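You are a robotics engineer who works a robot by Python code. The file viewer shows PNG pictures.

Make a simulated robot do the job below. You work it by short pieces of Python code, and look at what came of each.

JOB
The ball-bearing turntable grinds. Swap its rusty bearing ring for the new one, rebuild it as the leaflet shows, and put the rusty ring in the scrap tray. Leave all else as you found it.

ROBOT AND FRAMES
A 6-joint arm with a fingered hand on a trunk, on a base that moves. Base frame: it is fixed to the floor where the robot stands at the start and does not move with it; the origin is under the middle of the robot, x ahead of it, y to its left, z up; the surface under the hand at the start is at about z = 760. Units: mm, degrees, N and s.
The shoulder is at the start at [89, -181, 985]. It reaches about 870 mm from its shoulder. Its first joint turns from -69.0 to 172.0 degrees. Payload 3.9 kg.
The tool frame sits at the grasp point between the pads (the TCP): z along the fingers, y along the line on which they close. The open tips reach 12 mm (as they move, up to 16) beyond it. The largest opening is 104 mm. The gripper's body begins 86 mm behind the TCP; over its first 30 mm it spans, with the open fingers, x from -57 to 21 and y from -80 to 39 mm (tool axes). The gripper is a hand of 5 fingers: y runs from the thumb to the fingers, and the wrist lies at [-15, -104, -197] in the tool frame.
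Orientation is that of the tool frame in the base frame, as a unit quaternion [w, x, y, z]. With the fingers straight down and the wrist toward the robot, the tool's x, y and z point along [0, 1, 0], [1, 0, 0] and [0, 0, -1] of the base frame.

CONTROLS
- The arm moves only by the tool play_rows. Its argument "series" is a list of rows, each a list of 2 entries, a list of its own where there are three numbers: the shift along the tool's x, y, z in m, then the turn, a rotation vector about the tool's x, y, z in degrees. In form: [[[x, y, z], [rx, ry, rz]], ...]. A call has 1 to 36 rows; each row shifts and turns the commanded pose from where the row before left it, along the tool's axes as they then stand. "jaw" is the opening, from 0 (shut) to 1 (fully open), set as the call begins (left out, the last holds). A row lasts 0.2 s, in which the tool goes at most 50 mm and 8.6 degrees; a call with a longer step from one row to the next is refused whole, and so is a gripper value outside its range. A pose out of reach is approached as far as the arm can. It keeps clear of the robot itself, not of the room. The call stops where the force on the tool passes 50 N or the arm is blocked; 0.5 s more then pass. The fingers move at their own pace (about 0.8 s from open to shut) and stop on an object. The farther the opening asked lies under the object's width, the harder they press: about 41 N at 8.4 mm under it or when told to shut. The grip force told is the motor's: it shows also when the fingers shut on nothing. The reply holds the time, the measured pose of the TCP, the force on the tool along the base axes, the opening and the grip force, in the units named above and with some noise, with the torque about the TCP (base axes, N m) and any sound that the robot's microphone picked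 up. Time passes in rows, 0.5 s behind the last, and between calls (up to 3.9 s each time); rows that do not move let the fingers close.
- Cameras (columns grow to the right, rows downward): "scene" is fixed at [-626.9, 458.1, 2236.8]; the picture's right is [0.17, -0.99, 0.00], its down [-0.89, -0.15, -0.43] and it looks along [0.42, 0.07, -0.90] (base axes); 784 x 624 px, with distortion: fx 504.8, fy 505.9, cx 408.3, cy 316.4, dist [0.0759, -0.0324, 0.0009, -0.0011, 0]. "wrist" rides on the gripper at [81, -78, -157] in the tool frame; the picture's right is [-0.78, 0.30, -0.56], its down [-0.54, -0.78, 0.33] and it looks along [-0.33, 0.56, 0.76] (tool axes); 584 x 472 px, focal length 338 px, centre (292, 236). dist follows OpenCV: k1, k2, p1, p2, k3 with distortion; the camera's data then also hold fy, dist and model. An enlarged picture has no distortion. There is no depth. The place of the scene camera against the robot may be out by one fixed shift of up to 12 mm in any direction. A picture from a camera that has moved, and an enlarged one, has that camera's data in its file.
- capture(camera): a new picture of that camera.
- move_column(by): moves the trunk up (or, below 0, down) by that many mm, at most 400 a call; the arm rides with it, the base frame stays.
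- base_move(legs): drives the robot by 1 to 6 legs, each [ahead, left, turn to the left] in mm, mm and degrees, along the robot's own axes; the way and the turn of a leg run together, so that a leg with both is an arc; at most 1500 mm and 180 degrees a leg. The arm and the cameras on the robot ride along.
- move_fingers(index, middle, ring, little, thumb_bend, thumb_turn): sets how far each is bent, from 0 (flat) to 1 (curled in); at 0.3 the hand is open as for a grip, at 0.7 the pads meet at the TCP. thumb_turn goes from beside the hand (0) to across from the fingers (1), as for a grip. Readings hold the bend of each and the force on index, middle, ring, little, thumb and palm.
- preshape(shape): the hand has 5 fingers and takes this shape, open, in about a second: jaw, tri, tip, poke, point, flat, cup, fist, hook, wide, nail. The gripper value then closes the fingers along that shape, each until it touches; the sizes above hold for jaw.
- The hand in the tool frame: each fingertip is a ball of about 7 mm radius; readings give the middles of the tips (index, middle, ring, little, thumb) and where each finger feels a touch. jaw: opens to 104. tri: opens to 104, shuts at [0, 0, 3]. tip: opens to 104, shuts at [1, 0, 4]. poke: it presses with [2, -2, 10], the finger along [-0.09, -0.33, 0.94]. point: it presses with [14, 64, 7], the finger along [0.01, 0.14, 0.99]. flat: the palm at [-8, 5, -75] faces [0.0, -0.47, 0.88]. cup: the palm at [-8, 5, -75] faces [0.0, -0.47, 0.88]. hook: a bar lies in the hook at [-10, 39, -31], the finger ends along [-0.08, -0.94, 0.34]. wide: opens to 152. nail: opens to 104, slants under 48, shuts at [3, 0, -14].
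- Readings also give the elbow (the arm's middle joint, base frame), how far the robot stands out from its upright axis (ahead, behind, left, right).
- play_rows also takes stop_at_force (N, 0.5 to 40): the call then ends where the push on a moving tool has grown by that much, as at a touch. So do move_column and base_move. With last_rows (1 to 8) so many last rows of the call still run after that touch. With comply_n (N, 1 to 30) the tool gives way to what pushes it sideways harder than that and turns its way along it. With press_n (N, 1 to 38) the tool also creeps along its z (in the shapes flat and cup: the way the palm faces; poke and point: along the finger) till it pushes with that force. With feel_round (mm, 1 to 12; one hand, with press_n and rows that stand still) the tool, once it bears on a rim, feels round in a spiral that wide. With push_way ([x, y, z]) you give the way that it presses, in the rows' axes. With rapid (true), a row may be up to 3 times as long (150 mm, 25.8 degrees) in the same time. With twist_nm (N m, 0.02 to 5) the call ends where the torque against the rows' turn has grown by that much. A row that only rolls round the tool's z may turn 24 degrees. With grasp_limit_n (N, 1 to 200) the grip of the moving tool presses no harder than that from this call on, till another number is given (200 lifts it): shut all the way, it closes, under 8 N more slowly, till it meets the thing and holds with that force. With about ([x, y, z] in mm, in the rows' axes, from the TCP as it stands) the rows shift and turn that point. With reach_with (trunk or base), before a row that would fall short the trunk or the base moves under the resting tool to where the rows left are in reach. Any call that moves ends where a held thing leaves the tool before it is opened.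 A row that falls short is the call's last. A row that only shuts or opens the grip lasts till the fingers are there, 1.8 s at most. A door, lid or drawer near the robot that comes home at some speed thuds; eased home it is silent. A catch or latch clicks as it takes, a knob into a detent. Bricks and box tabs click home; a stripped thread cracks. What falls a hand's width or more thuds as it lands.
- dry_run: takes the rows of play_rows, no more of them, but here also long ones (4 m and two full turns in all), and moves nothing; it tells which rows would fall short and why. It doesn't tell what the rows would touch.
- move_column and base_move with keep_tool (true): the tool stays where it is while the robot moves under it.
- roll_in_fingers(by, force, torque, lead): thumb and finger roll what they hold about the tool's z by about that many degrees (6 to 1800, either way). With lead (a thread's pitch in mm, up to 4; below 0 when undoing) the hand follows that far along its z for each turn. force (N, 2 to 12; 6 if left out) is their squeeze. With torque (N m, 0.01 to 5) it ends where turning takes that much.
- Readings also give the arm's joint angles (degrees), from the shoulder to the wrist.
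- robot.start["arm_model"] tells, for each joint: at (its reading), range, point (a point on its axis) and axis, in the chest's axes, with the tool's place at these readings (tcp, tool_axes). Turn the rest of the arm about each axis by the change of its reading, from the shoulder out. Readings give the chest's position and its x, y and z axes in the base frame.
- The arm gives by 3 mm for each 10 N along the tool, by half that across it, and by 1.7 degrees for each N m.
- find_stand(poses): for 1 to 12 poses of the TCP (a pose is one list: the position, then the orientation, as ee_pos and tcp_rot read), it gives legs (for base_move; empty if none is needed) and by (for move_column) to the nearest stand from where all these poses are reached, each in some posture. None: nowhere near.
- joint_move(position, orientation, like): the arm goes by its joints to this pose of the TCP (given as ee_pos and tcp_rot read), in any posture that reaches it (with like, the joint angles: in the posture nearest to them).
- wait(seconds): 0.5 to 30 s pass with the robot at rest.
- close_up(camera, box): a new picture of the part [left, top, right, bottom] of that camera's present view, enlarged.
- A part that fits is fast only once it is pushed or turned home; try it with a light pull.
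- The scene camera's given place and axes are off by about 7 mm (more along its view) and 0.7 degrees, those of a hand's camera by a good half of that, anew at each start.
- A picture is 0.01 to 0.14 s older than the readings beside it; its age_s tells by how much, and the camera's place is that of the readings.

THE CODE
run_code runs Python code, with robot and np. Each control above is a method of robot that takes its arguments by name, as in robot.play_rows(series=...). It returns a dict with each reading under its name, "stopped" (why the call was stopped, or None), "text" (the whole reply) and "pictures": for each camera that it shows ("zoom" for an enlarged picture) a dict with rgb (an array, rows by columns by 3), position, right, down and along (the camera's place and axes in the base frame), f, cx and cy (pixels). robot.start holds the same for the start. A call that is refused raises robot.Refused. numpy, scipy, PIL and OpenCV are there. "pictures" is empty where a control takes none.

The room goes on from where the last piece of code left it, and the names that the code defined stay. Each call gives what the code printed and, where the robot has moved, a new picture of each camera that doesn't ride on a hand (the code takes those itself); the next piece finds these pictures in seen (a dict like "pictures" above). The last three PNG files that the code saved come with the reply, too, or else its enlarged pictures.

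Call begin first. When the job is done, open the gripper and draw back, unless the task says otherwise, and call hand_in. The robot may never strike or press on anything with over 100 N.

Request:
begin()

```text
The code runs in /workdir/runs/start0.
time: 0.0
ee_pos: [374.7, -276.2, 938.5]
tcp_rot: [-0.002, 0.707, 0.707, 0.001]
ft_force: [-0.5, 0.7, 0.0]
ft_torque: [-0.01, 0.01, 0.03]
grip_width: 103.6
gripper_force: 0.1
shape: jaw
bend: [0.3, 0.3, 0.3, 0.3, 0.3, 0.97]
finger forces: [0.1, 0.1, 0.0, 0.0, 0.1, 0.1]
fingertips: [[6.6, 58.9, 2.9], [-11.1, 58.9, 4.1], [-28.2, 58.4, 0.4], [-42.0, 57.5, -19.2], [-0.4, -59.0, 1.4]]
joint angles: [56.4, 92.1, 0.0, 131.4, -87.4, 89.9, -138.7]
elbow: [105.7, -511.7, 1012.2]
trunk travel left (down, up): [-112.0, 345.0]
robot x, y, heading: [-0.9, 1.7, 0.2]
stands out: [452.0, 284.0, 284.0, 585.0]
chest position: [54.1, -3.8, 996.0]
chest axes: [[0.952, 0.0011, -0.3061], [0.0, 1.0, 0.0036], [0.3061, -0.0034, 0.952]]
at 0 s; pictures: scene
```

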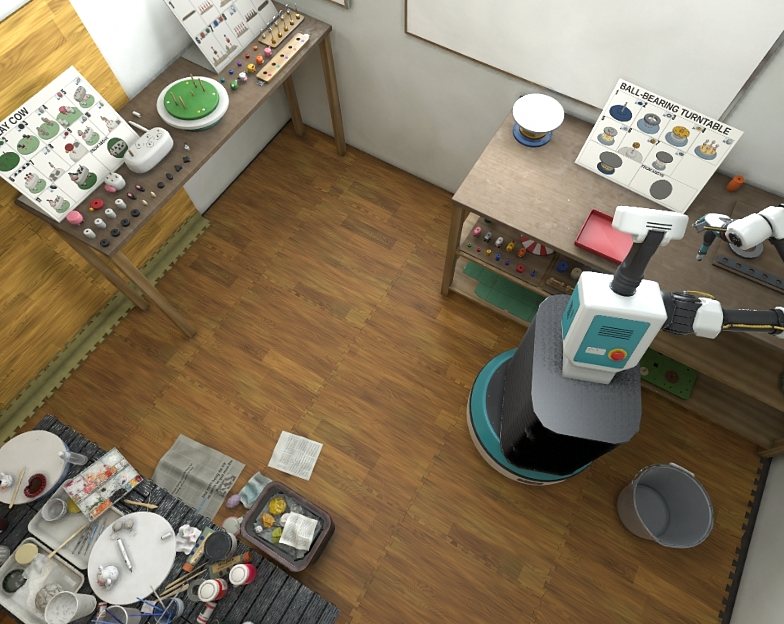

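```python
from PIL import Image
import json
def save(p,name):
    Image.fromarray(np.asarray(p['rgb']).astype('uint8')).save(name)
r=robot.close_up(camera='scene',box=[570,70,750,220]); save(r['pictures']['zoom'],'a.png')
r=robot.close_up(camera='scene',box=[490,80,590,160]); save(r['pictures']['zoom'],'b.png')
r=robot.capture(camera='wrist'); save(r['pictures']['wrist'],'c.png')
print(r['text'])
print({k:v for k,v in r['pictures']['wrist'].items() if k!='rgb'})
print(robot.start.keys()); print(robot.start['arm_model'])
print({k:v for k,v in robot.start['pictures']['scene'].items() if k!='rgb'})
```

```text
taken
{'position': array([ 296.9, -197.1, 1093.6]), 'right': array([ 0.296 , -0.7775,  0.5549]), 'down': array([-0.7773, -0.5338, -0.3332]), 'along': array([ 0.5552, -0.3327, -0.7623]), 'f': 338.2, 'cx': 292.0, 'cy': 236.0, 'age_s': 0.042}
dict_keys(['stopped', 'text', 'time', 'ee_pos', 'tcp_rot', 'ft_force', 'ft_torque', 'grip_width', 'gripper_force', 'shape', 'bend', 'finger forces', 'fingertips', 'joint angles', 'elbow', 'trunk travel left (down, up)', 'robot x, y, heading', 'stands out', 'chest position', 'chest axes', 'pictures', 'arm_model'])
{'at': [56.43, 92.08, 0.0, 131.45, -87.41, 89.93, -138.67], 'range': [[-66.0, 170.0], [-23.0, 147.0], [0.0, 0.0], [2.0, 144.0], [-164.0, 164.0], [-115.0, 115.0], [-172.0, 172.0]], 'point': [[37.8, -108.1, 1.0], [37.7, -177.8, 1.2], [34.6, -277.0, 3.5], [43.7, -508.4, 33.9], [96.1, -466.4, 110.1], [162.1, -283.6, 202.1], [207.1, -283.8, 170.5]], 'axis': [[-0.0011, -1.0, 0.0034], [-0.5515, -0.0022, -0.8342], [0.0, 0.0, 0.0], [-0.8336, 0.0391, 0.551], [0.4342, 0.6631, 0.6098], [-0.3788, 0.7485, -0.5442], [0.8179, -0.0044, -0.5754]], 'slides': [False, False, False, False, False, False, False], 'tcp': [322.1, -269.7, 46.4], 'tool_axes':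 [[0.0016, 1.0, -0.0055], [0.9517, 0.0002, 0.3069], [0.3069, -0.0057, -0.9517]]}
{'position': array([-626.9,  458.1, 2236.8]), 'right': array([ 0.1675, -0.9859,  0.    ]), 'down': array([-0.8903, -0.1512, -0.4296]), 'along': array([ 0.4235,  0.072 , -0.903 ]), 'f': 504.8, 'cx': 408.3, 'cy': 316.4, 'fy': 505.9, 'dist': array([ 0.0759, -0.0324,  0.0009, -0.0011,  0.    ]), 'model': 'radial', 'age_s': 0.046}
at 0 s; pictures: a.png, b.png, c.png
```

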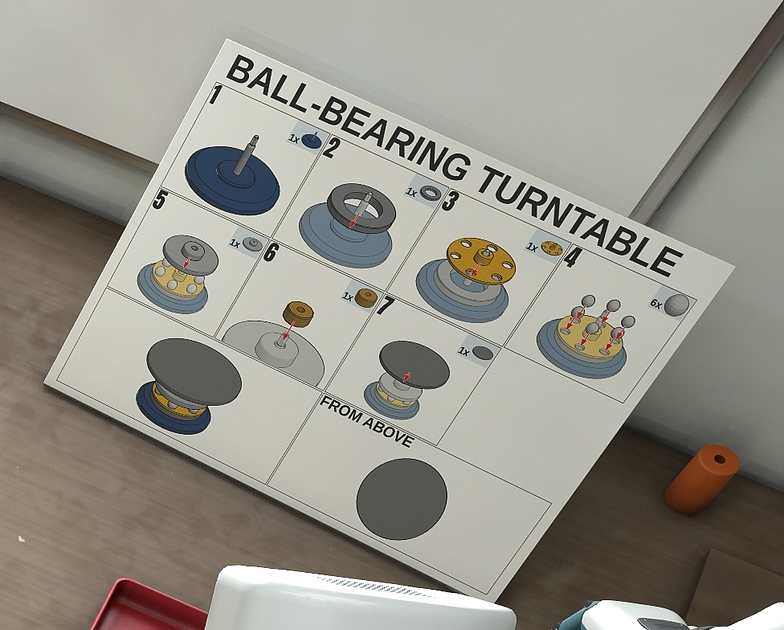

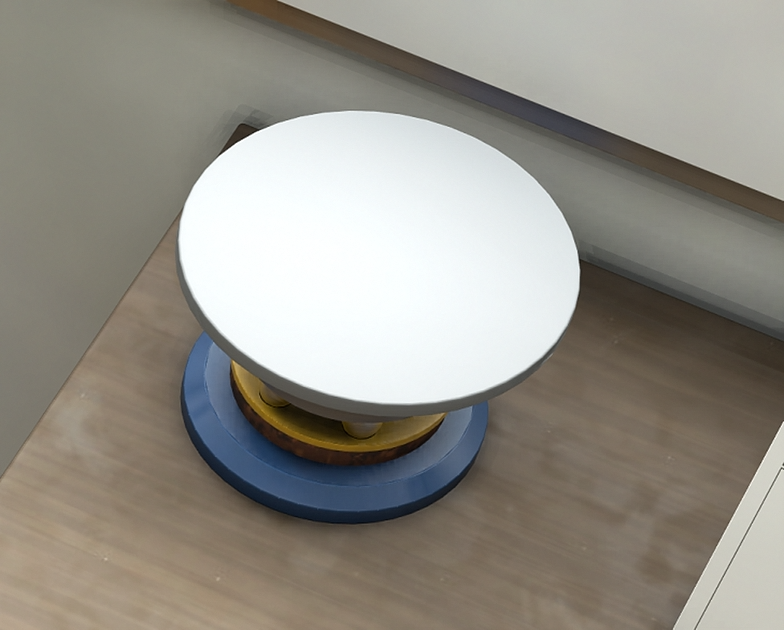

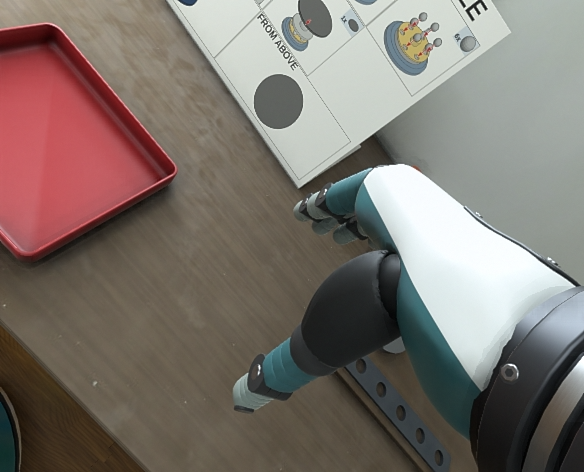

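```python
r=robot.close_up(camera='scene',box=[600,85,690,155]); save(r['pictures']['zoom'],'a.png')
r=robot.close_up(camera='scene',box=[575,115,685,205]); save(r['pictures']['zoom'],'b.png')
r=robot.close_up(camera='scene',box=[660,170,784,310]); save(r['pictures']['zoom'],'c.png')
```

```text
at 0 s; pictures: a.png, b.png, c.png
```

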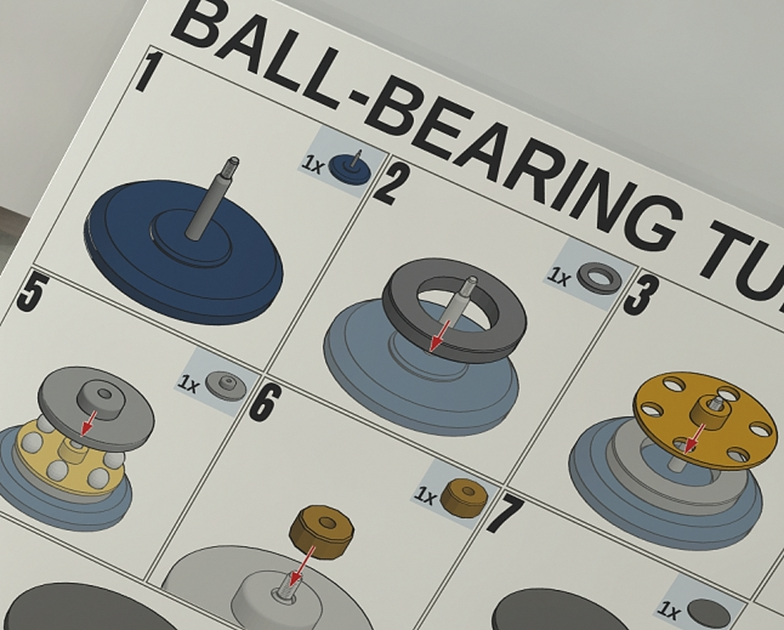

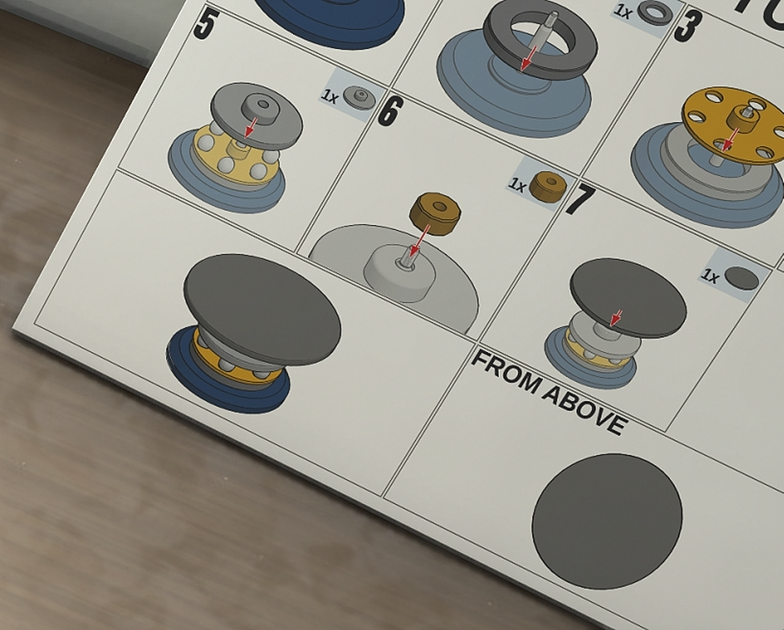

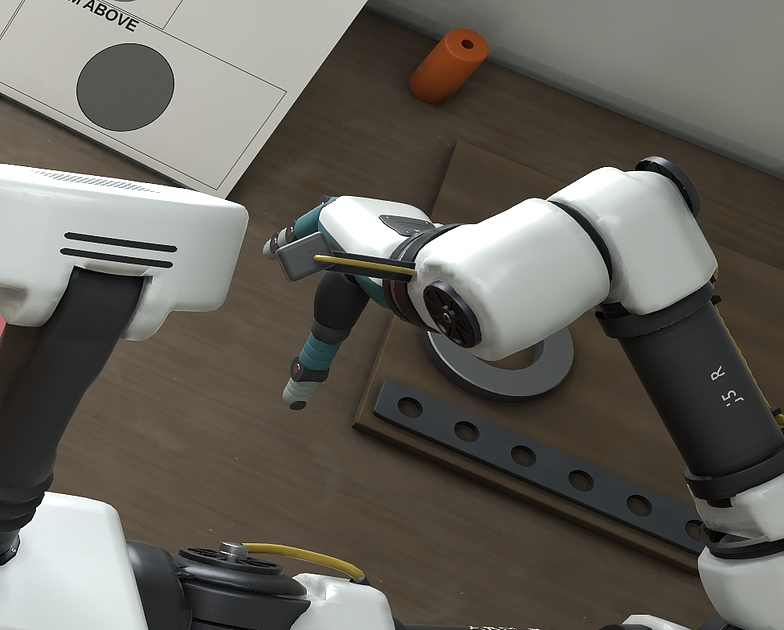

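```python
import cv2
from scipy.spatial.transform import Rotation as Rot
np.set_printoptions(precision=1,suppress=True,linewidth=150)
def ray(p,u,v):
    f=p['f']; fy=p.get('fy',f)
    if 'dist' in p and p['dist'] is not None:
        K=np.array([[f,0,p['cx']],[0,fy,p['cy']],[0,0,1.]])
        x,y=cv2.undistortPoints(np.array([[[u,v]]],float),K,np.array(p['dist'],float))[0,0]
    else:
        x=(u-p['cx'])/f; y=(v-p['cy'])/fy
    d=np.array(p['along'])+x*np.array(p['right'])+y*np.array(p['down'])
    return np.array(p['position'],float),d/np.linalg.norm(d)
def hit(p,u,v,z):
    o,d=ray(p,u,v); return o+d*(z-o[2])/d[2]
def proj(p,P):
    P=np.atleast_2d(np.array(P,float))-np.array(p['position'])
    c=np.stack([P@np.array(p['right']),P@np.array(p['down']),P@np.array(p['along'])],1)
    x=c[:,0]/c[:,2]; y=c[:,1]/c[:,2]
    if 'dist' in p and p['dist'] is not None:
        k1,k2,p1,p2,k3=p['dist']; r2=x*x+y*y; k=1+k1*r2+k2*r2*r2+k3*r2**3
        x,y=x*k+2*p1*x*y+p2*(r2+2*x*x), y*k+p1*(r2+2*y*y)+2*p2*x*y
    return np.stack([p['cx']+p['f']*x,p['cy']+p.get('fy',p['f'])*y],1)
S=robot.start['pictures']['scene']
for n,(u,v,z) in dict(tableFL=(453,198,760),tableBL=(520,97,760),tableF2=(560,257,760),tableF3=(784,372,760),base=(532,131,770),plat=(538,111,840),trayA=(593,209,780),trayB=(574,241,780),leafL=(576,162,760),leafR=(683,213,760),orange=(732,188,760),ring=(745,248,780),strip0=(729,261,780),strip5=(781,286,780),boardA=(719,264,775),boardB=(739,202,775)).items():
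    print(n,hit(S,u,v,z))
```

```text
tableFL [561.2 495.3 760. ]
tableBL [1099.5  296.7  760. ]
tableF2 [373.  103.5 760. ]
tableF3 [  73.7 -564.8  760. ]
base [917. 238. 770.]
plat [945.1 233.6 840. ]
trayA [576.2   4.3 780. ]
trayB [431.3  64.6 780. ]
leafL [799.4  64.6 760. ]
leafR [ 623.7 -308.7  760. ]
orange [ 761.5 -482.4  760. ]
ring [ 492.6 -488.3  780. ]
strip0 [ 432.5 -433.   780. ]
strip5 [ 362.6 -582.6  780. ]
boardA [ 419.1 -403.7  775. ]
boardB [ 688.2 -490.7  775. ]
at 0 s; pictures: none, as the robot has not moved
```

```python
import time
r=robot.close_up(camera='scene',box=[490,80,590,160]); Z=r['pictures']['zoom']
print({k:v for k,v in Z.items() if k!='rgb'})
def fitcirc(p,pts,z):
    P=np.array([hit(p,u,v,z)[:2] for u,v in pts])
    A=np.c_[2*P,np.ones(len(P))]; s=np.linalg.lstsq(A,(P**2).sum(1),rcond=None)[0]
    R=np.sqrt(s[2]+s[0]**2+s[1]**2)
    return s[:2],R,np.std(np.linalg.norm(P-s[:2],axis=1))
for z in (820,840,860,880):
    print(z,fitcirc(Z,[(178,240),(360,111),(580,272),(400,403),(230,340),(520,370),(230,150),(510,160)],z))
print(fitcirc(Z,[(181,400),(335,523),(487,425),(220,475),(440,495)],760))
r=robot.close_up(camera='scene',box=[440,170,700,380]); save(r['pictures']['zoom'],'a.png')
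```

```text
{'position': array([-626.9,  458.1, 2236.8]), 'right': array([ 0.2, -1. ,  0. ]), 'down': array([-0.9, -0.2, -0.4]), 'along': array([ 0.4,  0.1, -0.9]), 'f': 4008.5, 'cx': -640.2, 'cy': 1849.5, 'age_s': 0.046}
820 (array([961., 229.]), np.float64(95.83488928154192), np.float64(0.5606102083601399))
840 (array([938.6, 232.2]), np.float64(94.48205346446463), np.float64(0.5526964561246307))
860 (array([916.2, 235.4]), np.float64(93.12921764739332), np.float64(0.5447827038891673))
880 (array([893.8, 238.7]), np.float64(91.7763818303187), np.float64(0.5368689516536932))
(array([921.5, 235.2]), np.float64(74.73237971731177), np.float64(0.710145817950249))
at 0 s; pictures: a.png
```

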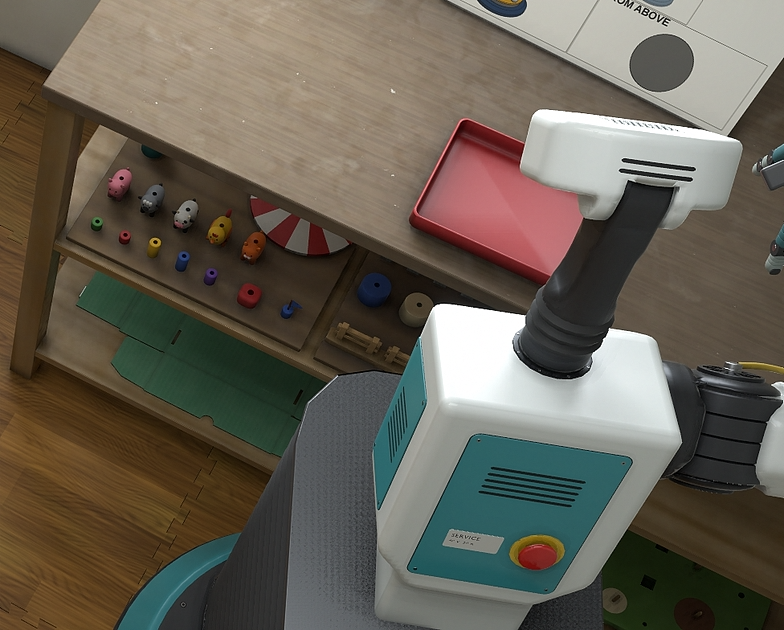

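```python
np.set_printoptions(precision=2,suppress=True,linewidth=150)
TH=np.radians(-24.7)
A_=np.array([np.cos(TH),np.sin(TH),0]); B_=np.array([-np.sin(TH),np.cos(TH),0]); Z_=np.array([0,0,1.])
def T2B(a,b,z=0): return a*A_+b*B_+z*Z_
def B2T(p): p=np.array(p,float); return np.array([p[:2]@A_[:2],p[:2]@B_[:2]]+([p[2]] if len(p)>2 else []))
def q2R(q): return Rot.from_quat([q[1],q[2],q[3],q[0]]).as_matrix()
def R2q(R): q=Rot.from_matrix(R).as_quat(); return [float(q[3]),float(q[0]),float(q[1]),float(q[2])]
ST={'r':robot.start}
def upd(r):
    if 'ee_pos' in r: ST['r']=r
    return r
def pose(): r=ST['r']; return np.array(r['ee_pos'],float),q2R(r['tcp_rot'])
def Rz(d): return Rot.from_euler('z',d,degrees=True).as_matrix()
def Rax(ax,d): ax=np.array(ax,float); return Rot.from_rotvec(ax/np.linalg.norm(ax)*np.radians(d)).as_matrix()
RD=np.array([[0,1,0],[1,0,0],[0,0,-1.]]).T
def Rdown(yaw): return Rz(yaw)@RD
def rows_to(p0,R0,p1,R1,step=30,astep=6):
    rv=Rot.from_matrix(R0.T@R1).as_rotvec(); ang=np.degrees(np.linalg.norm(rv))
    n=int(max(1,np.ceil(np.linalg.norm(p1-p0)/step),np.ceil(ang/astep)))
    rows=[]
    for i in range(n):
        Ri=R0@Rot.from_rotvec(rv*i/n).as_matrix()
        rows.append([[float(x) for x in Ri.T@(p1-p0)/n/1000],[float(x) for x in np.degrees(rv)/n]])
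    return rows
ZERO=[[0,0,0],[0,0,0]]
def brief(r):
    p,R=np.array(r['ee_pos']),q2R(r['tcp_rot'])
    print('t',r['time'],'pos',p,'z-ax',R[:,2],'F',r['ft_force'],'T',r['ft_torque'],'w',r['grip_width'],'gf',r['gripper_force'],'stop:',r['stopped'])
def goto(p1,R1=None,step=30,astep=6,v=True,**kw):
    p0,R0=pose(); p1=np.array(p1,float)
    if R1 is None: R1=R0
    rows=rows_to(p0,R0,p1,R1,step,astep)
    for i in range(0,len(rows),36):
        r=upd(robot.play_rows(series=rows[i:i+36],**kw))
        if r['stopped']: break
    if v: brief(r)
    p,R=pose(); e=np.linalg.norm(p-p1); ea=np.degrees(np.linalg.norm(Rot.from_matrix(R.T@R1).as_rotvec()))
    if (e>3 or ea>1.5) and v: print('  !! off by',p-p1,round(ea,1),'|',[l for l in r['text'].split('\n') if ':' not in l[:28]])
    return r
def dry(p1,R1=None):
    p0,R0=pose()
    if R1 is None: R1=R0
    r=robot.dry_run(series=rows_to(p0,R0,np.array(p1,float),R1,60,10)[:36]); return r['text']
CAMP=np.array([81,-78,-157.]); CAMR=np.array([[-0.78,0.30,-0.56],[-0.54,-0.78,0.33],[-0.33,0.56,0.76]]).T
def lookpos(target,R,d,u=200,v=220):
    rr=CAMR@np.array([(u-292)/338,(v-236)/338,1]); rr/=np.linalg.norm(rr)
    return np.array(target,float)-R@(CAMP+d*rr)
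PICS={}
def snap(name,box=None):
    r=robot.capture(camera='wrist') if box is None else robot.close_up(camera='wrist',box=[int(x) for x in box])
    p=r['pictures']['wrist' if box is None else 'zoom']; p['pose']=pose(); p['robot']=ST['r']['robot x, y, heading']
    PICS[name]=p; save(p,name+'.png'); return p
R=Rdown(-25)
pp=lookpos([450,-500,775],R,380,170,240); print(pp); print(dry(pp,R))
```

```text
[ 351.51 -521.83  963.02]
would fall short: row 1, 2, 3, 4, 5 (row 1: the arm can't take that pose from this posture; short by 49.0 mm and 5.0 degrees; no clear posture reaches the last pose from here; it does with the base -71.0 mm ahead and 71.0 to the left and the trunk moved by 300.0; it does with the tool turned by [-10.0, 28.0, 0.0] degrees about the base axes; with reach_with the robot looks for a place from which the rows are in reach)
fingertips at the last pose, as now bent (base frame): [[408.0, -538.0, 963.0], [401.0, -554.0, 962.0], [394.0, -570.0, 966.0], [386.0, -582.0, 985.0], [299.0, -494.0, 963.0]]
at 0 s; pictures: scene
```

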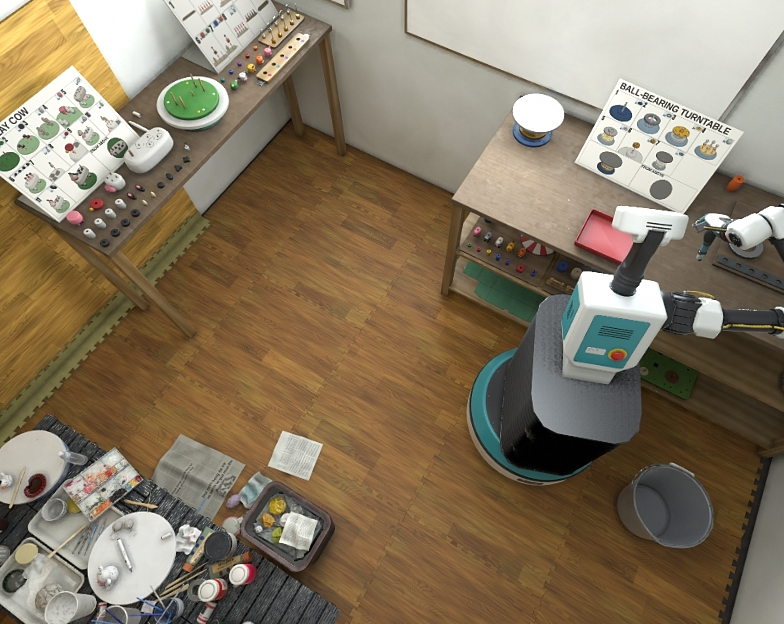

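```python
from scipy.optimize import least_squares
AM=robot.start['arm_model']; IDX=[0,1,3,4,5,6]
AT=np.array(AM['at']); PT=np.array(AM['point']); AX=np.array(AM['axis']); RNG=np.array(AM['range'])
def orth(M): u,s,vt=np.linalg.svd(M); return u@vt
TCP0=np.array(AM['tcp']); TR0=orth(np.array(AM['tool_axes']).T)
def chest(r=None):
    r=r or ST['r']; return np.array(r['chest position'],float),orth(np.array(r['chest axes']).T)
def fk(q,ch=None,full=False):
    cp,cR=ch or chest()
    R=cR.copy(); t=cp.copy(); pts=[]
    for i in IDX:
        pts.append(R@PT[i]+t)
        Ri=Rot.from_rotvec(AX[i]/np.linalg.norm(AX[i])*np.radians(q[i]-AT[i])).as_matrix()
        t=t+R@(PT[i]-Ri@PT[i]); R=R@Ri
    if full: return R@TCP0+t,R@TR0,np.array(pts)
    return R@TCP0+t,R@TR0
def ik(p,R,q0=None,ch=None):
    q0=np.array(ST['r']['joint angles'] if q0 is None else q0,float)
    def f(x):
        q=np.zeros(7); q[IDX]=x; pp,RR=fk(q,ch)
        return np.r_[pp-p,200*Rot.from_matrix(R.T@RR).as_rotvec()]
    lo,hi=RNG[IDX,0],RNG[IDX,1]
    s=least_squares(f,np.clip(q0[IDX],lo+.01,hi-.01),bounds=(lo,hi),max_nfev=60)
    q=np.zeros(7); q[IDX]=s.x
    return q,float(np.linalg.norm(s.fun))
def ikall(p,R,ch=None,n=25):
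    rs=np.random.RandomState(0); out=[]
    for k in range(n):
        q,e=ik(p,R,rs.uniform(RNG[:,0],RNG[:,1]+1e-9),ch)
        if e<1 and not any(np.abs(q-o).max()<3 for o in out): out.append(q)
    return out
print(fk(AT,full=True))
print(ik(pp,R)); print(ikall(pp,R))
for yaw in (-60,-30,0,30,60,90):
    R=Rdown(yaw); pp=lookpos([450,-500,775],R,380,170,240); print(yaw,pp,ik(pp,R))
```

```text
(array([ 374.94, -273.3 ,  940.61]), array([[-0.,  1.,  0.],
       [ 1.,  0., -0.],
       [-0.,  0., -1.]]), array([[  90.39, -111.86,  984.99],
       [  90.36, -181.56,  984.96],
       [ 106.08, -512.26, 1013.07],
       [ 179.29, -470.47, 1069.73],
       [ 270.28, -287.91, 1137.76],
       [ 303.45, -287.95, 1093.9 ]]))
(array([  60.7 ,   92.58,    0.  ,   89.73, -104.34,  111.54, -164.29]), 67.45715318135163)
[]
-60 [ 356.8  -461.39  963.02] (array([  53.66,  100.24,    0.  ,  113.74, -106.09,  115.  , -111.67]), 23.511911671824596)
-30 [ 349.98 -513.16  963.02] (array([  60.5 ,   93.09,    0.  ,   94.44, -105.97,  112.99, -156.27]), 65.1924273454366)
0 [ 369.96 -561.41  963.02] (array([  53.9 ,   95.41,    0.  ,   85.8 ,  -96.8 ,  101.08, -172.  ]), 96.52987284525281)
30 [ 411.39 -593.2   963.02] (array([  44.59,   99.18,    0.  ,   90.95,  -95.  ,   86.44, -172.  ]), 179.84710330637776)
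60 [ 463.16 -600.02  963.02] (array([  22.85,  113.88,    0.  ,  101.04, -102.22,   57.07, -172.  ]), 258.657882123044)
90 [ 511.41 -580.04  963.02] (array([   1.02,  127.55,    0.  ,  103.06, -127.08,   24.13, -172.  ]), 308.2397193226884)
at 0 s; pictures: none, as the robot has not moved
```

```python
CH=[]
def recch():
    r=ST['r']; CH.append((r['trunk travel left (down, up)'],r['chest position'],r['chest axes'],r['robot x, y, heading'])); print(CH[-1])
recch()
for k in range(3):
    r=upd(robot.move_column(by=100)); brief(r); recch(); print(r['joint angles'], r['elbow'], r['stands out'])
p=snap('a')
```

```text
([-112.0, 345.0], [54.1, -3.8, 996.0], [[0.952, 0.0011, -0.3061], [0.0, 1.0, 0.0036], [0.3061, -0.0034, 0.952]], [-0.9, 1.7, 0.2])
t 1.8 pos [ 376.1 -275.4 1036.8] z-ax [ 0.    0.01 -1.  ] F [-0.5, 1.1, 0.0] T [0.05, 0.02, 0.01] w 103.6 gf 0.1 stop: None
([-212.0, 245.0], [13.3, -3.7, 1104.9], [[0.9871, 0.0007, -0.1601], [-0.0001, 1.0, 0.0038], [0.1601, -0.0038, 0.9871]], [-0.9, 1.7, 0.2])
[27.8, 115.4, 0.0, 127.5, -81.3, 60.1, -140.7] [35.0, -479.5, 1244.1] [453.0, 284.0, 284.0, 565.0]
t 3.5 pos [ 376.2 -276.8 1136.9] z-ax [ 0.    0.01 -1.  ] F [0.7, -0.3, 0.0] T [0.02, -0.01, 0.01] w 103.6 gf 0.0 stop: None
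([-312.0, 145.0], [-13.6, -4.8, 1209.1], [[0.9984, 0.0002, -0.0563], [0.0, 1.0, 0.0036], [0.0563, -0.0036, 0.9984]], [-0.9, 1.7, 0.2])
[12.7, 124.1, 0.0, 124.0, -78.2, 48.6, -141.8] [27.9, -456.2, 1394.9] [452.0, 284.0, 284.0, 540.0]
t 5.3 pos [ 374.9 -276.6 1235.9] z-ax [ 0.    0.01 -1.  ] F [0.0, 0.3, 0.8] T [0.01, 0.0, 0.0] w 103.6 gf 0.1 stop: None
([-412.0, 45.0], [-29.2, -4.2, 1309.1], [[1.0, 0.0, -0.0066], [0.0, 1.0, 0.0035], [0.0066, -0.0035, 1.0]], [-0.9, 1.7, 0.2])
[6.2, 127.6, 0.0, 122.1, -76.2, 44.3, -142.9] [19.9, -443.1, 1511.3] [451.0, 284.0, 284.0, 528.0]
at 5 s; pictures: scene, a.png
```

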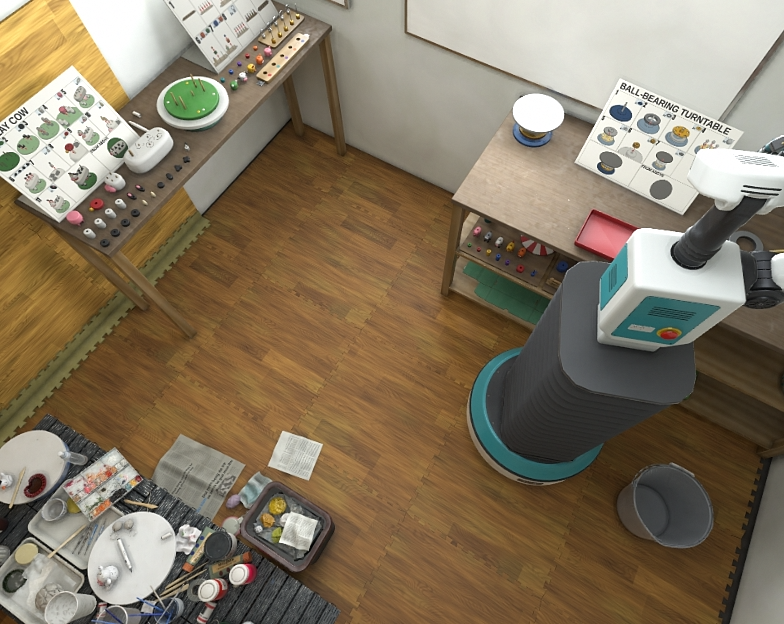

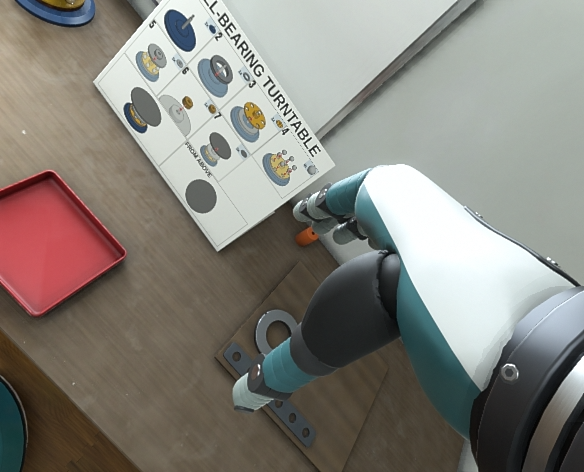

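```python
def jm(q): return float(np.min(np.minimum(q[IDX]-RNG[IDX,0],RNG[IDX,1]-q[IDX])))
for yaw in (-70,-50,-30):
  for d in (400,480):
    R=Rdown(yaw); pp=lookpos([450,-500,775],R,d,130,250); q,e=ik(pp,R); print(yaw,d,pp,q,round(e,1),jm(q))
```

```text
-70 400 [ 346.01 -473.73  993.27] [ -32.95  115.48    0.    110.43 -122.14   61.51  -60.8 ] 0.0 31.518479821316433
-70 480 [ 335.1  -448.28 1068.32] [  -8.03   99.94    0.    118.54 -121.93   86.4   -75.97] 4.0 25.461306611218845
-50 400 [ 343.3  -510.88  993.27] [ -22.64   98.9     0.    104.9  -128.75   62.23  -94.19] 28.6 35.25459258303849
-50 480 [ 324.34 -490.7  1068.32] [  -8.13   98.69    0.    111.57 -122.73   80.41  -99.68] 48.5 32.43001937915021
-30 400 [ 353.45 -546.72  993.27] [ -20.73   94.      0.     88.34 -112.19   47.46 -136.68] 46.4 35.32210266801286
-30 480 [ 328.73 -534.24 1068.32] [  -5.12   93.86    0.     92.4  -110.31   69.87 -141.22] 74.8 30.780318574058214
at 5 s; pictures: none, as the robot has not moved
```

```python
R=Rdown(-70); pp=lookpos([450,-500,775],R,400,130,250)+np.array([15,15,0])
def pathcheck(p1,R1,n=12,p0=None,R0=None,q0=None,ch=None,v=True):
    if p0 is None: p0,R0=pose()
    q=np.array(ST['r']['joint angles']) if q0 is None else q0
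    rv=Rot.from_matrix(R0.T@R1).as_rotvec(); worst=0; mm=999
    for i in range(1,n+1):
        q,e=ik(p0+(np.array(p1)-p0)*i/n,R0@Rot.from_rotvec(rv*i/n).as_matrix(),q,ch); worst=max(worst,e); mm=min(mm,jm(q))
    if v: print('path err',round(worst,1),'margin',round(mm,1),'q',q)
    return worst,mm,q
pathcheck(pp,R); print(dry(pp,R))
```

```text
path err 0.0 margin 18.9 q [ -39.79  127.2     0.    108.93 -117.14   54.31  -53.17]
every row is in reach
fingertips at the last pose, as now bent (base frame): [[387.0, -510.0, 996.0], [372.0, -517.0, 995.0], [356.0, -522.0, 999.0], [341.0, -526.0, 1018.0], [341.0, -402.0, 996.0]]
at 5 s; pictures: scene
```

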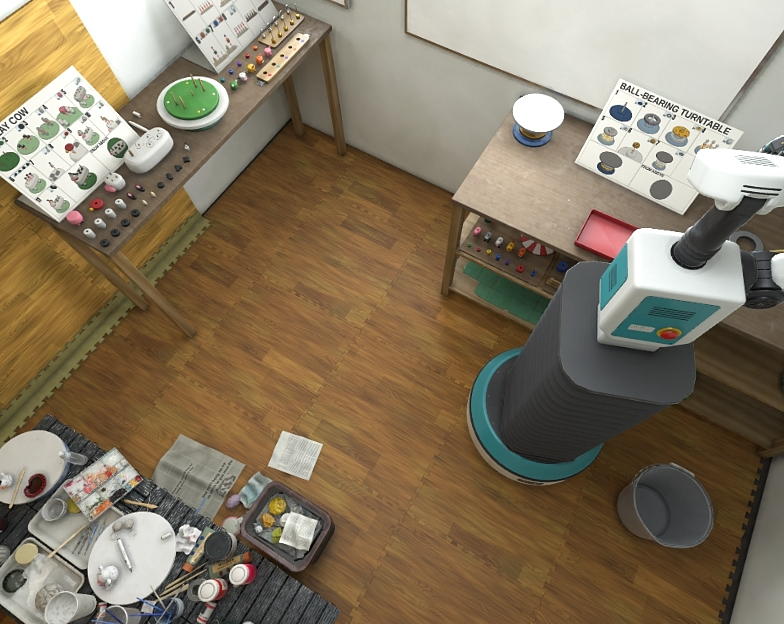

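```python
r=goto(pp,R); print(r['joint angles'],r['elbow']); recch()
p=snap('board1'); p=snap('board1z',[20,110,300,400])
```

```text
t 8.3 pos [ 362.6 -458.4  995.6] z-ax [ 0.  0. -1.] F [-0.6, -0.7, 0.0] T [0.03, -0.04, -0.01] w 103.6 gf 0.0 stop: None
[-38.3, 126.5, 0.0, 110.3, -117.6, 55.8, -53.0] [157.9, -446.1, 1446.7]
([-412.0, 45.0], [-26.5, -5.6, 1308.7], [[1.0, 0.0, -0.0071], [0.0, 1.0, 0.0037], [0.0071, -0.0037, 1.0]], [-0.9, 1.7, 0.2])
at 8 s; pictures: scene, board1.png, board1z.png
```

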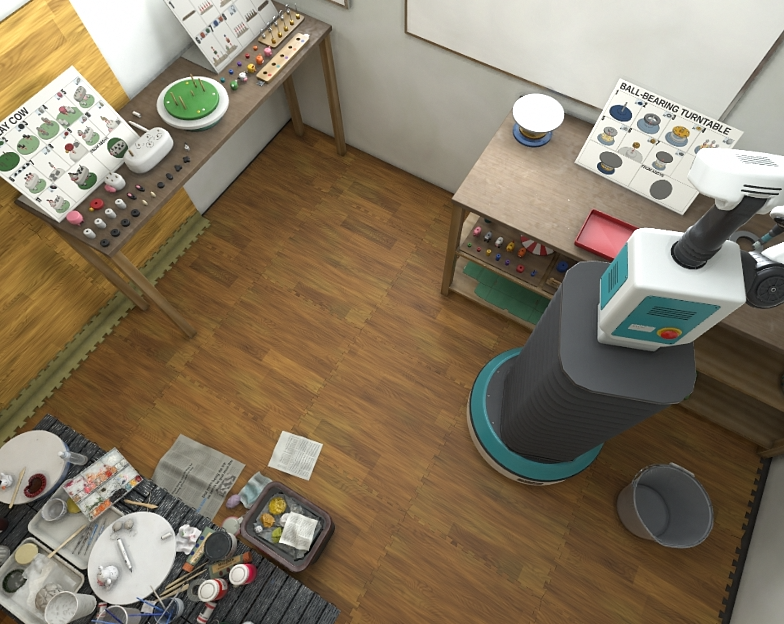

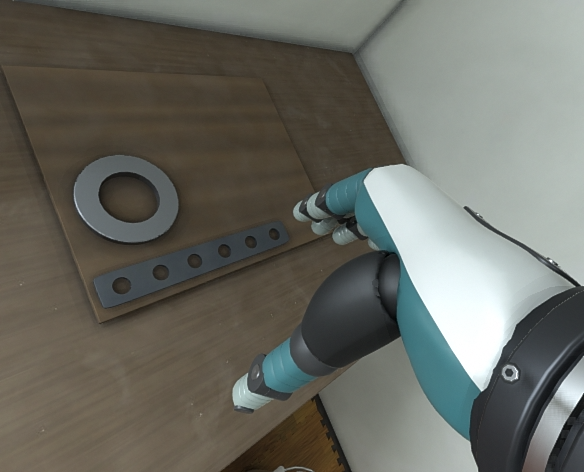

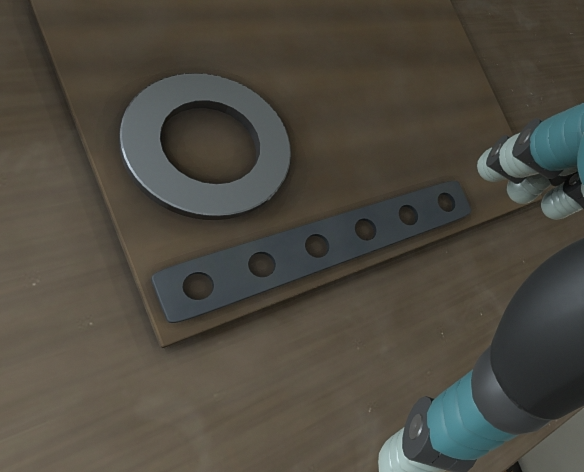

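```python
p=PICS['board1z']
for z in (775,785):
    print(z,'outer',fitcirc(p,[(121,140),(195,73),(290,150),(220,215),(145,195),(265,103),(150,86)],z),'inner',fitcirc(p,[(161,135),(200,100),(260,145),(215,183)],z))
for u,v in [(198,286),(261,264),(316,245),(365,229),(408,215),(446,202)]: print(hit(p,u,v,772),B2T(hit(p,u,v,772)))
p=PICS['board1']
for u,v in [(0,66),(263,79),(100,322),(355,53),(220,471),(317,395),(0,2)]: print((u,v),B2T(hit(p,u,v,762)))
R=Rdown(-70); pp2=pp+T2B(70,-110,-20)
if pathcheck(pp2,R)[0]<1:
    goto(pp2,R); p=snap('board2'); p=snap('board2z',[0,110,300,410])
```

```text
775 outer (array([ 512.46, -523.89]), np.float64(53.66362630354581), np.float64(1.177515238091166)) inner (array([ 513.37, -526.16]), np.float64(31.432515781600756), np.float64(0.0712719228222726))
785 outer (array([ 509.76, -519.47]), np.float64(52.236781679682416), np.float64(1.1462066702078186)) inner (array([ 510.64, -521.68]), np.float64(30.596766890835408), np.float64(0.06937689695624603))
[ 439.96 -455.96  772.  ] [ 590.23 -230.4   772.  ]
[ 426.6  -494.84  772.  ] [ 594.35 -271.31  772.  ]
[ 413.05 -533.85  772.  ] [ 598.34 -312.41  772.  ]
[ 398.71 -573.03  772.  ] [ 601.68 -354.    772.  ]
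[ 384.43 -611.96  772.  ] [ 604.97 -395.33  772.  ]
[ 370.64 -651.05  772.  ] [ 608.79 -436.61  772.  ]
(0, 66) [ 856.82 -176.92  762.  ]
(263, 79) [ 888.93 -538.6   762.  ]
(100, 322) [ 561.93 -204.95  762.  ]
(355, 53) [1005.74 -860.67  762.  ]
(220, 471) [ 378.19 -273.69  762.  ]
(317, 395) [ 387.66 -419.63  762.  ]
(0, 2) [ 945.51 -191.4   762.  ]
path err 0.0 margin 22.8 q [ -38.87  111.31    0.     86.4  -114.92   46.76  -81.39]
t 10.3 pos [ 378.8 -588.7  975.1] z-ax [-0.01 -0.01 -1.  ] F [0.8, 0.1, 0.3] T [-0.02, 0.0, -0.03] w 103.6 gf 0.0 stop: None
at 10 s; pictures: scene, board2.png, board2z.png
```

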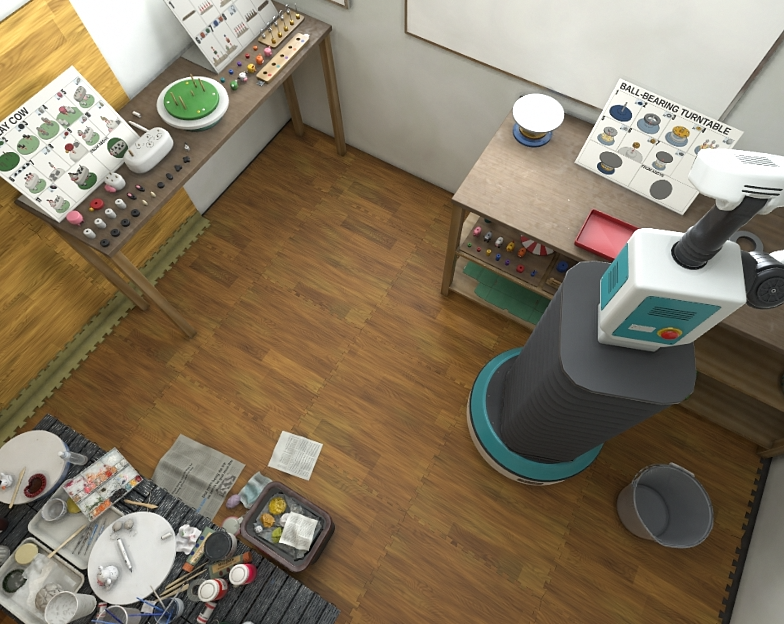

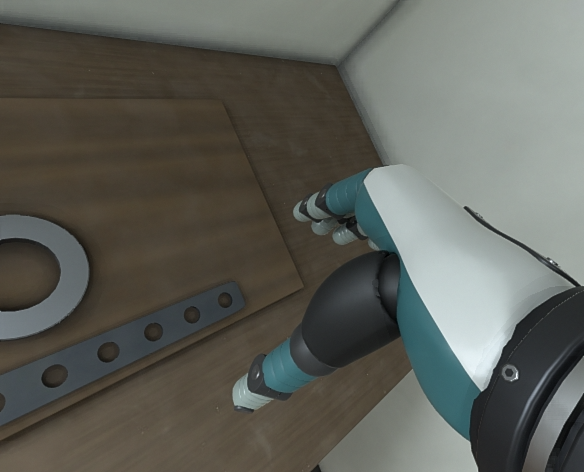

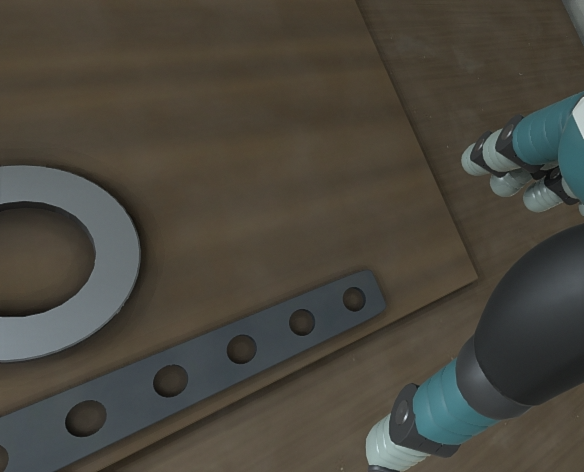

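```python
TH=np.radians(-19.6)
A_=np.array([np.cos(TH),np.sin(TH),0]); B_=np.array([-np.sin(TH),np.cos(TH),0])
def tri(obs):
    M=np.zeros((3,3)); b=np.zeros(3); rs=[]
    for n,u,v in obs:
        o,d=ray(PICS[n] if isinstance(n,str) else n,u,v); P=np.eye(3)-np.outer(d,d); M+=P; b+=P@o; rs.append((o,P))
    X=np.linalg.solve(M,b); return X,[round(float(np.linalg.norm(P@(X-o))),1) for o,P in rs]
h1=[(261,264),(316,245),(365,229),(408,215),(446,202)]; h2=[(86,418),(170,381),(241,349),(302,322),(354,299)]
for a,b in zip(h1,h2):
    X,e=tri([('board1z',*a),('board2z',*b)]); print(X,B2T(X),e)
for a,b in [((263,79),(222,101)),((355,53),(337,65)),((317,395),(318,465))]:
    X,e=tri([('board1',*a),('board2',*b)]); print(X,B2T(X),e)
for n,(u,v,z) in dict(tableFL=(453,198,760),tableBL=(520,97,760),base=(532,131,770),trayA=(593,209,780),trayB=(574,241,780),leafL=(576,162,760),leafR=(683,213,760),orange=(732,188,760),bucket=(665,503,300)).items():
    print(n,B2T(hit(S,u,v,z)))
```

```text
[ 426.26 -496.79  766.86] [ 568.21 -325.01  766.86] [0.6, 0.6]
[ 412.36 -535.7   768.3 ] [ 568.17 -366.34  768.3 ] [0.7, 0.7]
[ 398.2  -575.33  768.12] [ 568.12 -408.41  768.12] [0.4, 0.4]
[ 383.74 -615.58  766.74] [ 568.01 -451.18  766.74] [0.3, 0.3]
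[ 369.77 -654.77  767.37] [ 567.99 -492.79  767.37] [0.4, 0.4]
[ 578.59 -849.6   770.61] [ 830.06 -606.28  770.61] [0.1, 0.1]
[  544.59 -1137.8    791.88] [ 894.72 -889.19  791.88] [1.5, 1.5]
[  43.94 -651.67  580.12] [ 259.99 -599.17  580.12] [25.5, 25.5]
tableFL [362.51 654.86 760.  ]
tableBL [936.26 648.33 760.  ]
base [783.98 531.81 770.  ]
trayA [541.39 197.33 780.  ]
trayB [384.67 205.52 780.  ]
leafL [731.44 329.03 760.  ]
leafR [691.09 -81.65 760.  ]
orange [ 879.22 -198.94  760.  ]
bucket [-132.61 -479.69  300.  ]
at 10 s; pictures: none, as the robot has not moved
```

```python
HD=-19.6
def Rt(yaw): return Rdown(HD+yaw)
def chest_at(a,b,hd,up):   # hd relative to the table; up = trunk travel left upward
    U=[45,145,245,345]; x=np.interp(up,U,[-28.3,-12.7,14.2,55]); z=np.interp(up,U,[1309,1209,1105,996]); pit=np.interp(up,U,[.4,3.2,9.2,17.8])
    Rr=Rz(HD+hd); return T2B(a,b)+Rr@np.array([x,-5.5,z]), Rr@Rax([0,1,0],pit)
def rpose():
    x,y,h=ST['r']['robot x, y, heading']; t=B2T([x,y]); return t[0],t[1],h-HD
def drive(a,b,hd=0,v=True,**kw):
    a0,b0,h0=rpose(); legs=[]
    if abs(hd-h0)>0.7: legs.append([0,0,float(hd-h0)]); hh=hd
    else: hh=h0
    d=Rz(-hh)@np.array([a-a0,b-b0,0])
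    if np.linalg.norm(d)>3: legs.append([float(d[0]),float(d[1]),0])
    if not legs: return ST['r']
    r=upd(robot.base_move(legs=legs,**kw))
    if v: print('robot',np.array(rpose()),'tcpT',B2T(r['ee_pos']),'stop',r['stopped'],'t',r['time'])
    return r
pn=np.array([470,-200,1050.]); Rn=Rdown(0)
if pathcheck(pn,Rn)[0]<1:
    goto(pn,Rn)
    r=drive(20,620,0); print(r['text'])
```

```text
path err 40.7 margin 0.0 q [ -43.27  147.      0.    108.93  -40.01   -3.82 -172.  ]
at 10 s; pictures: none, as the robot has not moved
```

```python
QN=np.array([40,20,0,70,0,60,0.])
t0=time.time()
for up in (145,245,345):
  for (b,hd) in ((700,0),(600,0),(800,0),(620,30),(480,30),(400,55)):
    ch=chest_at(45,b,hd,up)
    sol=ikall(T2B(784,532,800),Rt(0),ch,n=8)
    print(up,b,hd,[ (q.round().astype(int).tolist(),int(fk(q,ch,True)[2][2][2])) for q in sol])
print(time.time()-t0)
```

```text
145 700 0 []
145 600 0 []
145 800 0 []
145 620 30 [([34, 20, 0, 68, 3, -66, 24], 956), ([34, 34, 0, 63, -161, 62, -163], 990)]
145 480 30 [([45, 4, 0, 52, -15, -62, 31], 983)]
145 400 55 [([28, 28, 0, 71, -1, -72, 49], 955)]
245 700 0 [([63, -7, 0, 54, -7, -71, 4], 929)]
245 600 0 [([65, -17, 0, 47, -17, -68, 12], 945)]
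245 800 0 [([65, 17, 0, 47, -163, 68, 168], 945), ([64, 4, 0, 53, 4, -71, -3], 935)]
245 620 30 [([40, 26, 0, 88, 9, -85, 25], 860), ([-48, 142, 0, 74, -70, 14, -125], 1216), ([-47, 137, 0, 94, 42, -20, 121], 1213)]
245 480 30 [([51, 6, 0, 75, -12, -83, 25], 873)]
245 400 55 [([33, 37, 0, 90, 7, -90, 49], 869), ([-43, 134, 0, 76, -89, 30, -96], 1217)]
345 700 0 [([74, -8, 0, 73, -7, -92, 2], 826)]
345 600 0 [([75, -20, 0, 67, -18, -89, 8], 840)]
345 800 0 [([74, 5, 0, 73, 5, -92, -1], 828)]
345 620 30 [([54, 34, 0, 102, 17, -104, 27], 780), ([-16, 134, 0, 86, -77, 30, -129], 1161), ([-13, 129, 0, 109, 64, -35, 92], 1151)]
345 480 30 [([65, 7, 0, 90, -11, -103, 21], 784)]
345 400 55 [([-6, 121, 0, 88, -96, 50, -107], 1132), ([44, 50, 0, 105, 21, -106, 53], 807), ([-2, 111, 0, 111, 61, -62, 97], 1088)]
7.411861181259155
at 10 s; pictures: none, as the robot has not moved
```

```python
a0,b0,h0=rpose(); print(a0,b0,h0)
r=drive(-200,560,h0); print(r['text'])
```

```text
-1.4181193760840005 1.2995912569631747 19.8
robot [-195.8  560.6   19.3] tcpT [356.12 131.8  976.8 ] stop None t 14.2
time: 14.2
ee_pos: [379.7, 4.7, 976.8]
tcp_rot: [0.003, 0.985, 0.171, -0.003]
ft_force: [-0.4, -0.2, -0.4]
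ft_torque: [0.0, 0.0, -0.03]
grip_width: 103.6
gripper_force: 0.1
shape: jaw
bend: [0.3, 0.3, 0.3, 0.3, 0.3, 0.97]
finger forces: [0.0, 0.0, 0.0, 0.1, 0.1, 0.0]
fingertips: [[6.6, 58.9, 2.9], [-11.1, 58.9, 4.1], [-28.2, 58.4, 0.4], [-42.0, 57.5, -19.2], [-0.4, -59.0, 1.4]]
joint angles: [-36.7, 110.4, 0.0, 87.7, -116.2, 49.2, -81.8]
elbow: [106.2, 102.5, 1384.5]
trunk travel left (down, up): [-411.0, 46.0]
robot x, y, heading: [3.6, 593.8, -0.3]
stands out: [415.0, 284.0, 284.0, 665.0]
chest position: [-22.6, 590.7, 1308.6]
chest axes: [[0.9999, -0.0079, -0.0068], [0.0079, 1.0, 0.0036], [0.0068, -0.0036, 1.0]]
at 14 s; pictures: scene
```

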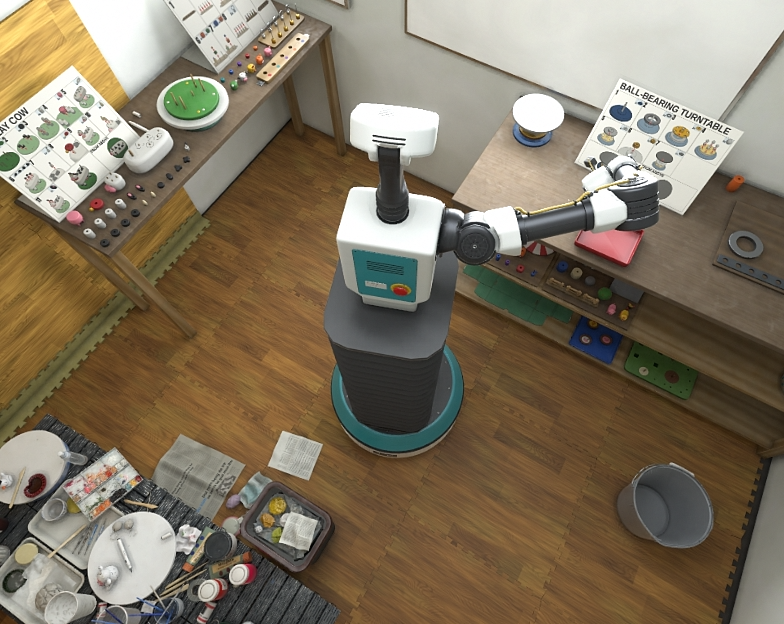

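```python
r=robot.close_up(camera='scene',box=[440,70,784,350]); PICS['ref']=r['pictures']['zoom']; save(PICS['ref'],'ref.png')
QD=np.array([30,25,0,85,0,-80,25.])
pt=T2B(330,420,1020); q,e=ik(pt,Rt(0),QD); print(q,e,fk(q,None,True)[2])
if e<1:
    r=upd(robot.joint_move(position=pt.tolist(),orientation=R2q(Rt(0)),like=q.tolist())); print(r['text'])
```

```text
[  15.01   13.03    0.    122.78    0.88 -102.46   20.21] 4.833162414469263e-13 [[  14.35  482.3  1308.96]
 [  13.68  412.61 1308.93]
 [ 123.8   336.93 1004.71]
 [ 211.66  342.37 1055.38]
 [ 348.4   305.91 1217.27]
 [ 379.52  294.81 1173.32]]
time: 20.2
ee_pos: [451.3, 284.8, 1019.7]
tcp_rot: [0.001, 0.817, 0.577, 0.0]
ft_force: [0.1, -0.7, 0.7]
ft_torque: [0.02, 0.04, 0.01]
grip_width: 103.6
gripper_force: 0.0
shape: jaw
bend: [0.3, 0.3, 0.3, 0.3, 0.3, 0.97]
finger forces: [0.0, 0.0, 0.0, 0.0, 0.0, 0.0]
fingertips: [[6.6, 58.9, 2.9], [-11.1, 58.9, 4.1], [-28.2, 58.4, 0.4], [-42.0, 57.5, -19.2], [-0.4, -59.0, 1.4]]
joint angles: [15.0, 12.6, 0.0, 123.4, 0.3, -102.9, 19.9]
elbow: [124.1, 338.8, 1006.3]
trunk travel left (down, up): [-411.0, 46.0]
robot x, y, heading: [3.6, 593.7, -0.3]
stands out: [520.0, 284.0, 284.0, 374.0]
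chest position: [-23.3, 591.6, 1308.7]
chest axes: [[0.9999, -0.0079, -0.0068], [0.0079, 1.0, 0.0026], [0.0068, -0.0026, 1.0]]
at 20 s; pictures: scene, ref.png
```

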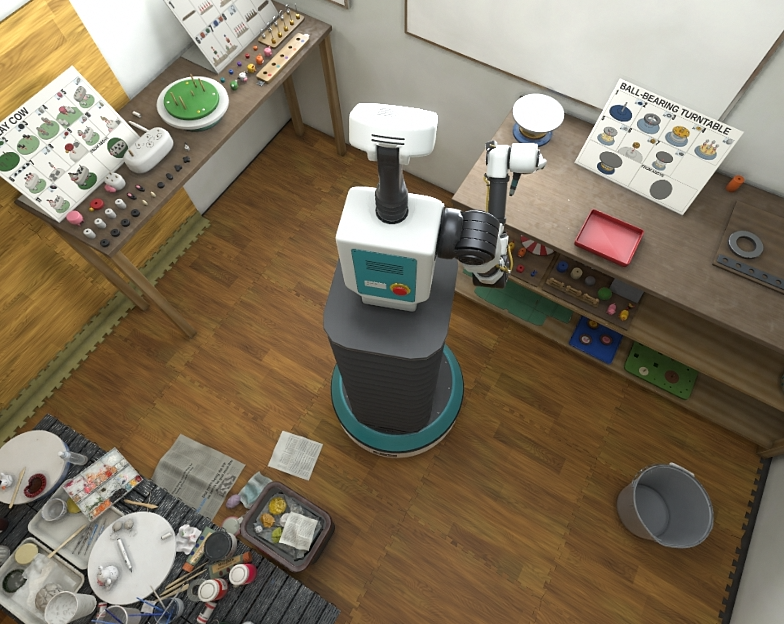

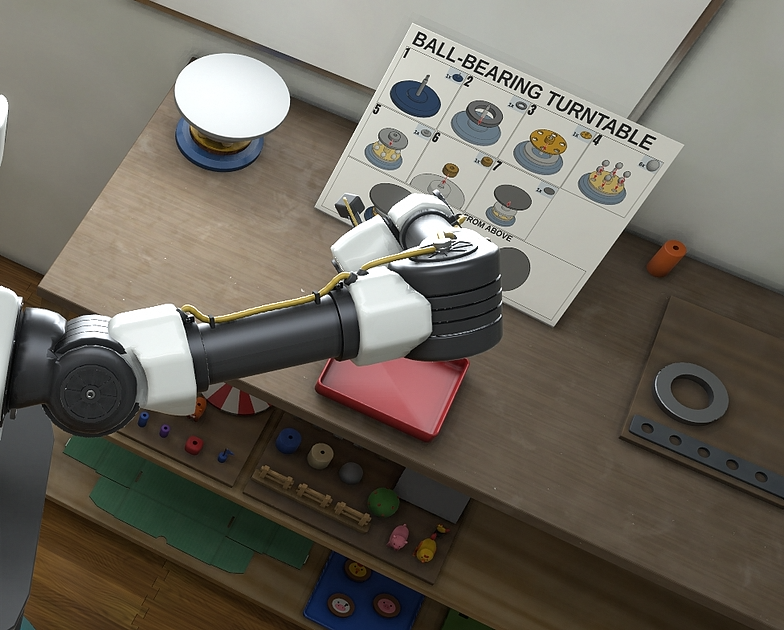

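```python
def Rp(yaw,pitch,roll=0): # tool pitched forward from straight down, then yawed; roll about own z
    return Rz(HD+yaw)@Rax([0,1,0],-pitch)@RD@Rz(roll)
R=Rp(10,65); pt=T2B(420,470,860)
w,m,q=pathcheck(pt,R); print(fk(q,None,True)[2])
if w<1:
    goto(pt,R,stop_at_force=None) if False else goto(pt,R)
    p=snap('side1'); uv=proj(p,T2B(784,532,815))[0]; print(uv)
    snap('side1z',[uv[0]-70,uv[1]-56,uv[0]+70,uv[1]+56])
```

```text
path err 11.7 margin 0.0 q [   2.63   15.76    0.     63.83 -155.5   -33.91  172.  ]
[[  13.65  483.2  1309.16]
 [  12.98  413.51 1309.22]
 [  55.03  322.86  992.33]
 [ 131.46  303.25  928.38]
 [ 331.06  337.03  855.9 ]
 [ 383.83  325.66  866.34]]
at 20 s; pictures: none, as the robot has not moved
```

```python
for R,pt in ((Rp(10,65),T2B(420,470,880)),(Rp(19,65),T2B(400,500,900)),(Rp(19,40),T2B(420,500,830))):
    print([q.round().tolist() for q in ikall(pt,R,n=20)])
```

```text
[[1.0, 4.0, 0.0, 78.0, 23.0, 25.0, -19.0]]
[[-2.0, 3.0, 0.0, 80.0, 2.0, 24.0, 1.0]]
[[4.0, 6.0, 0.0, 71.0, -35.0, 3.0, 40.0], [3.0, 4.0, 0.0, 81.0, 10.0, -7.0, -5.0]]
at 20 s; pictures: none, as the robot has not moved
```

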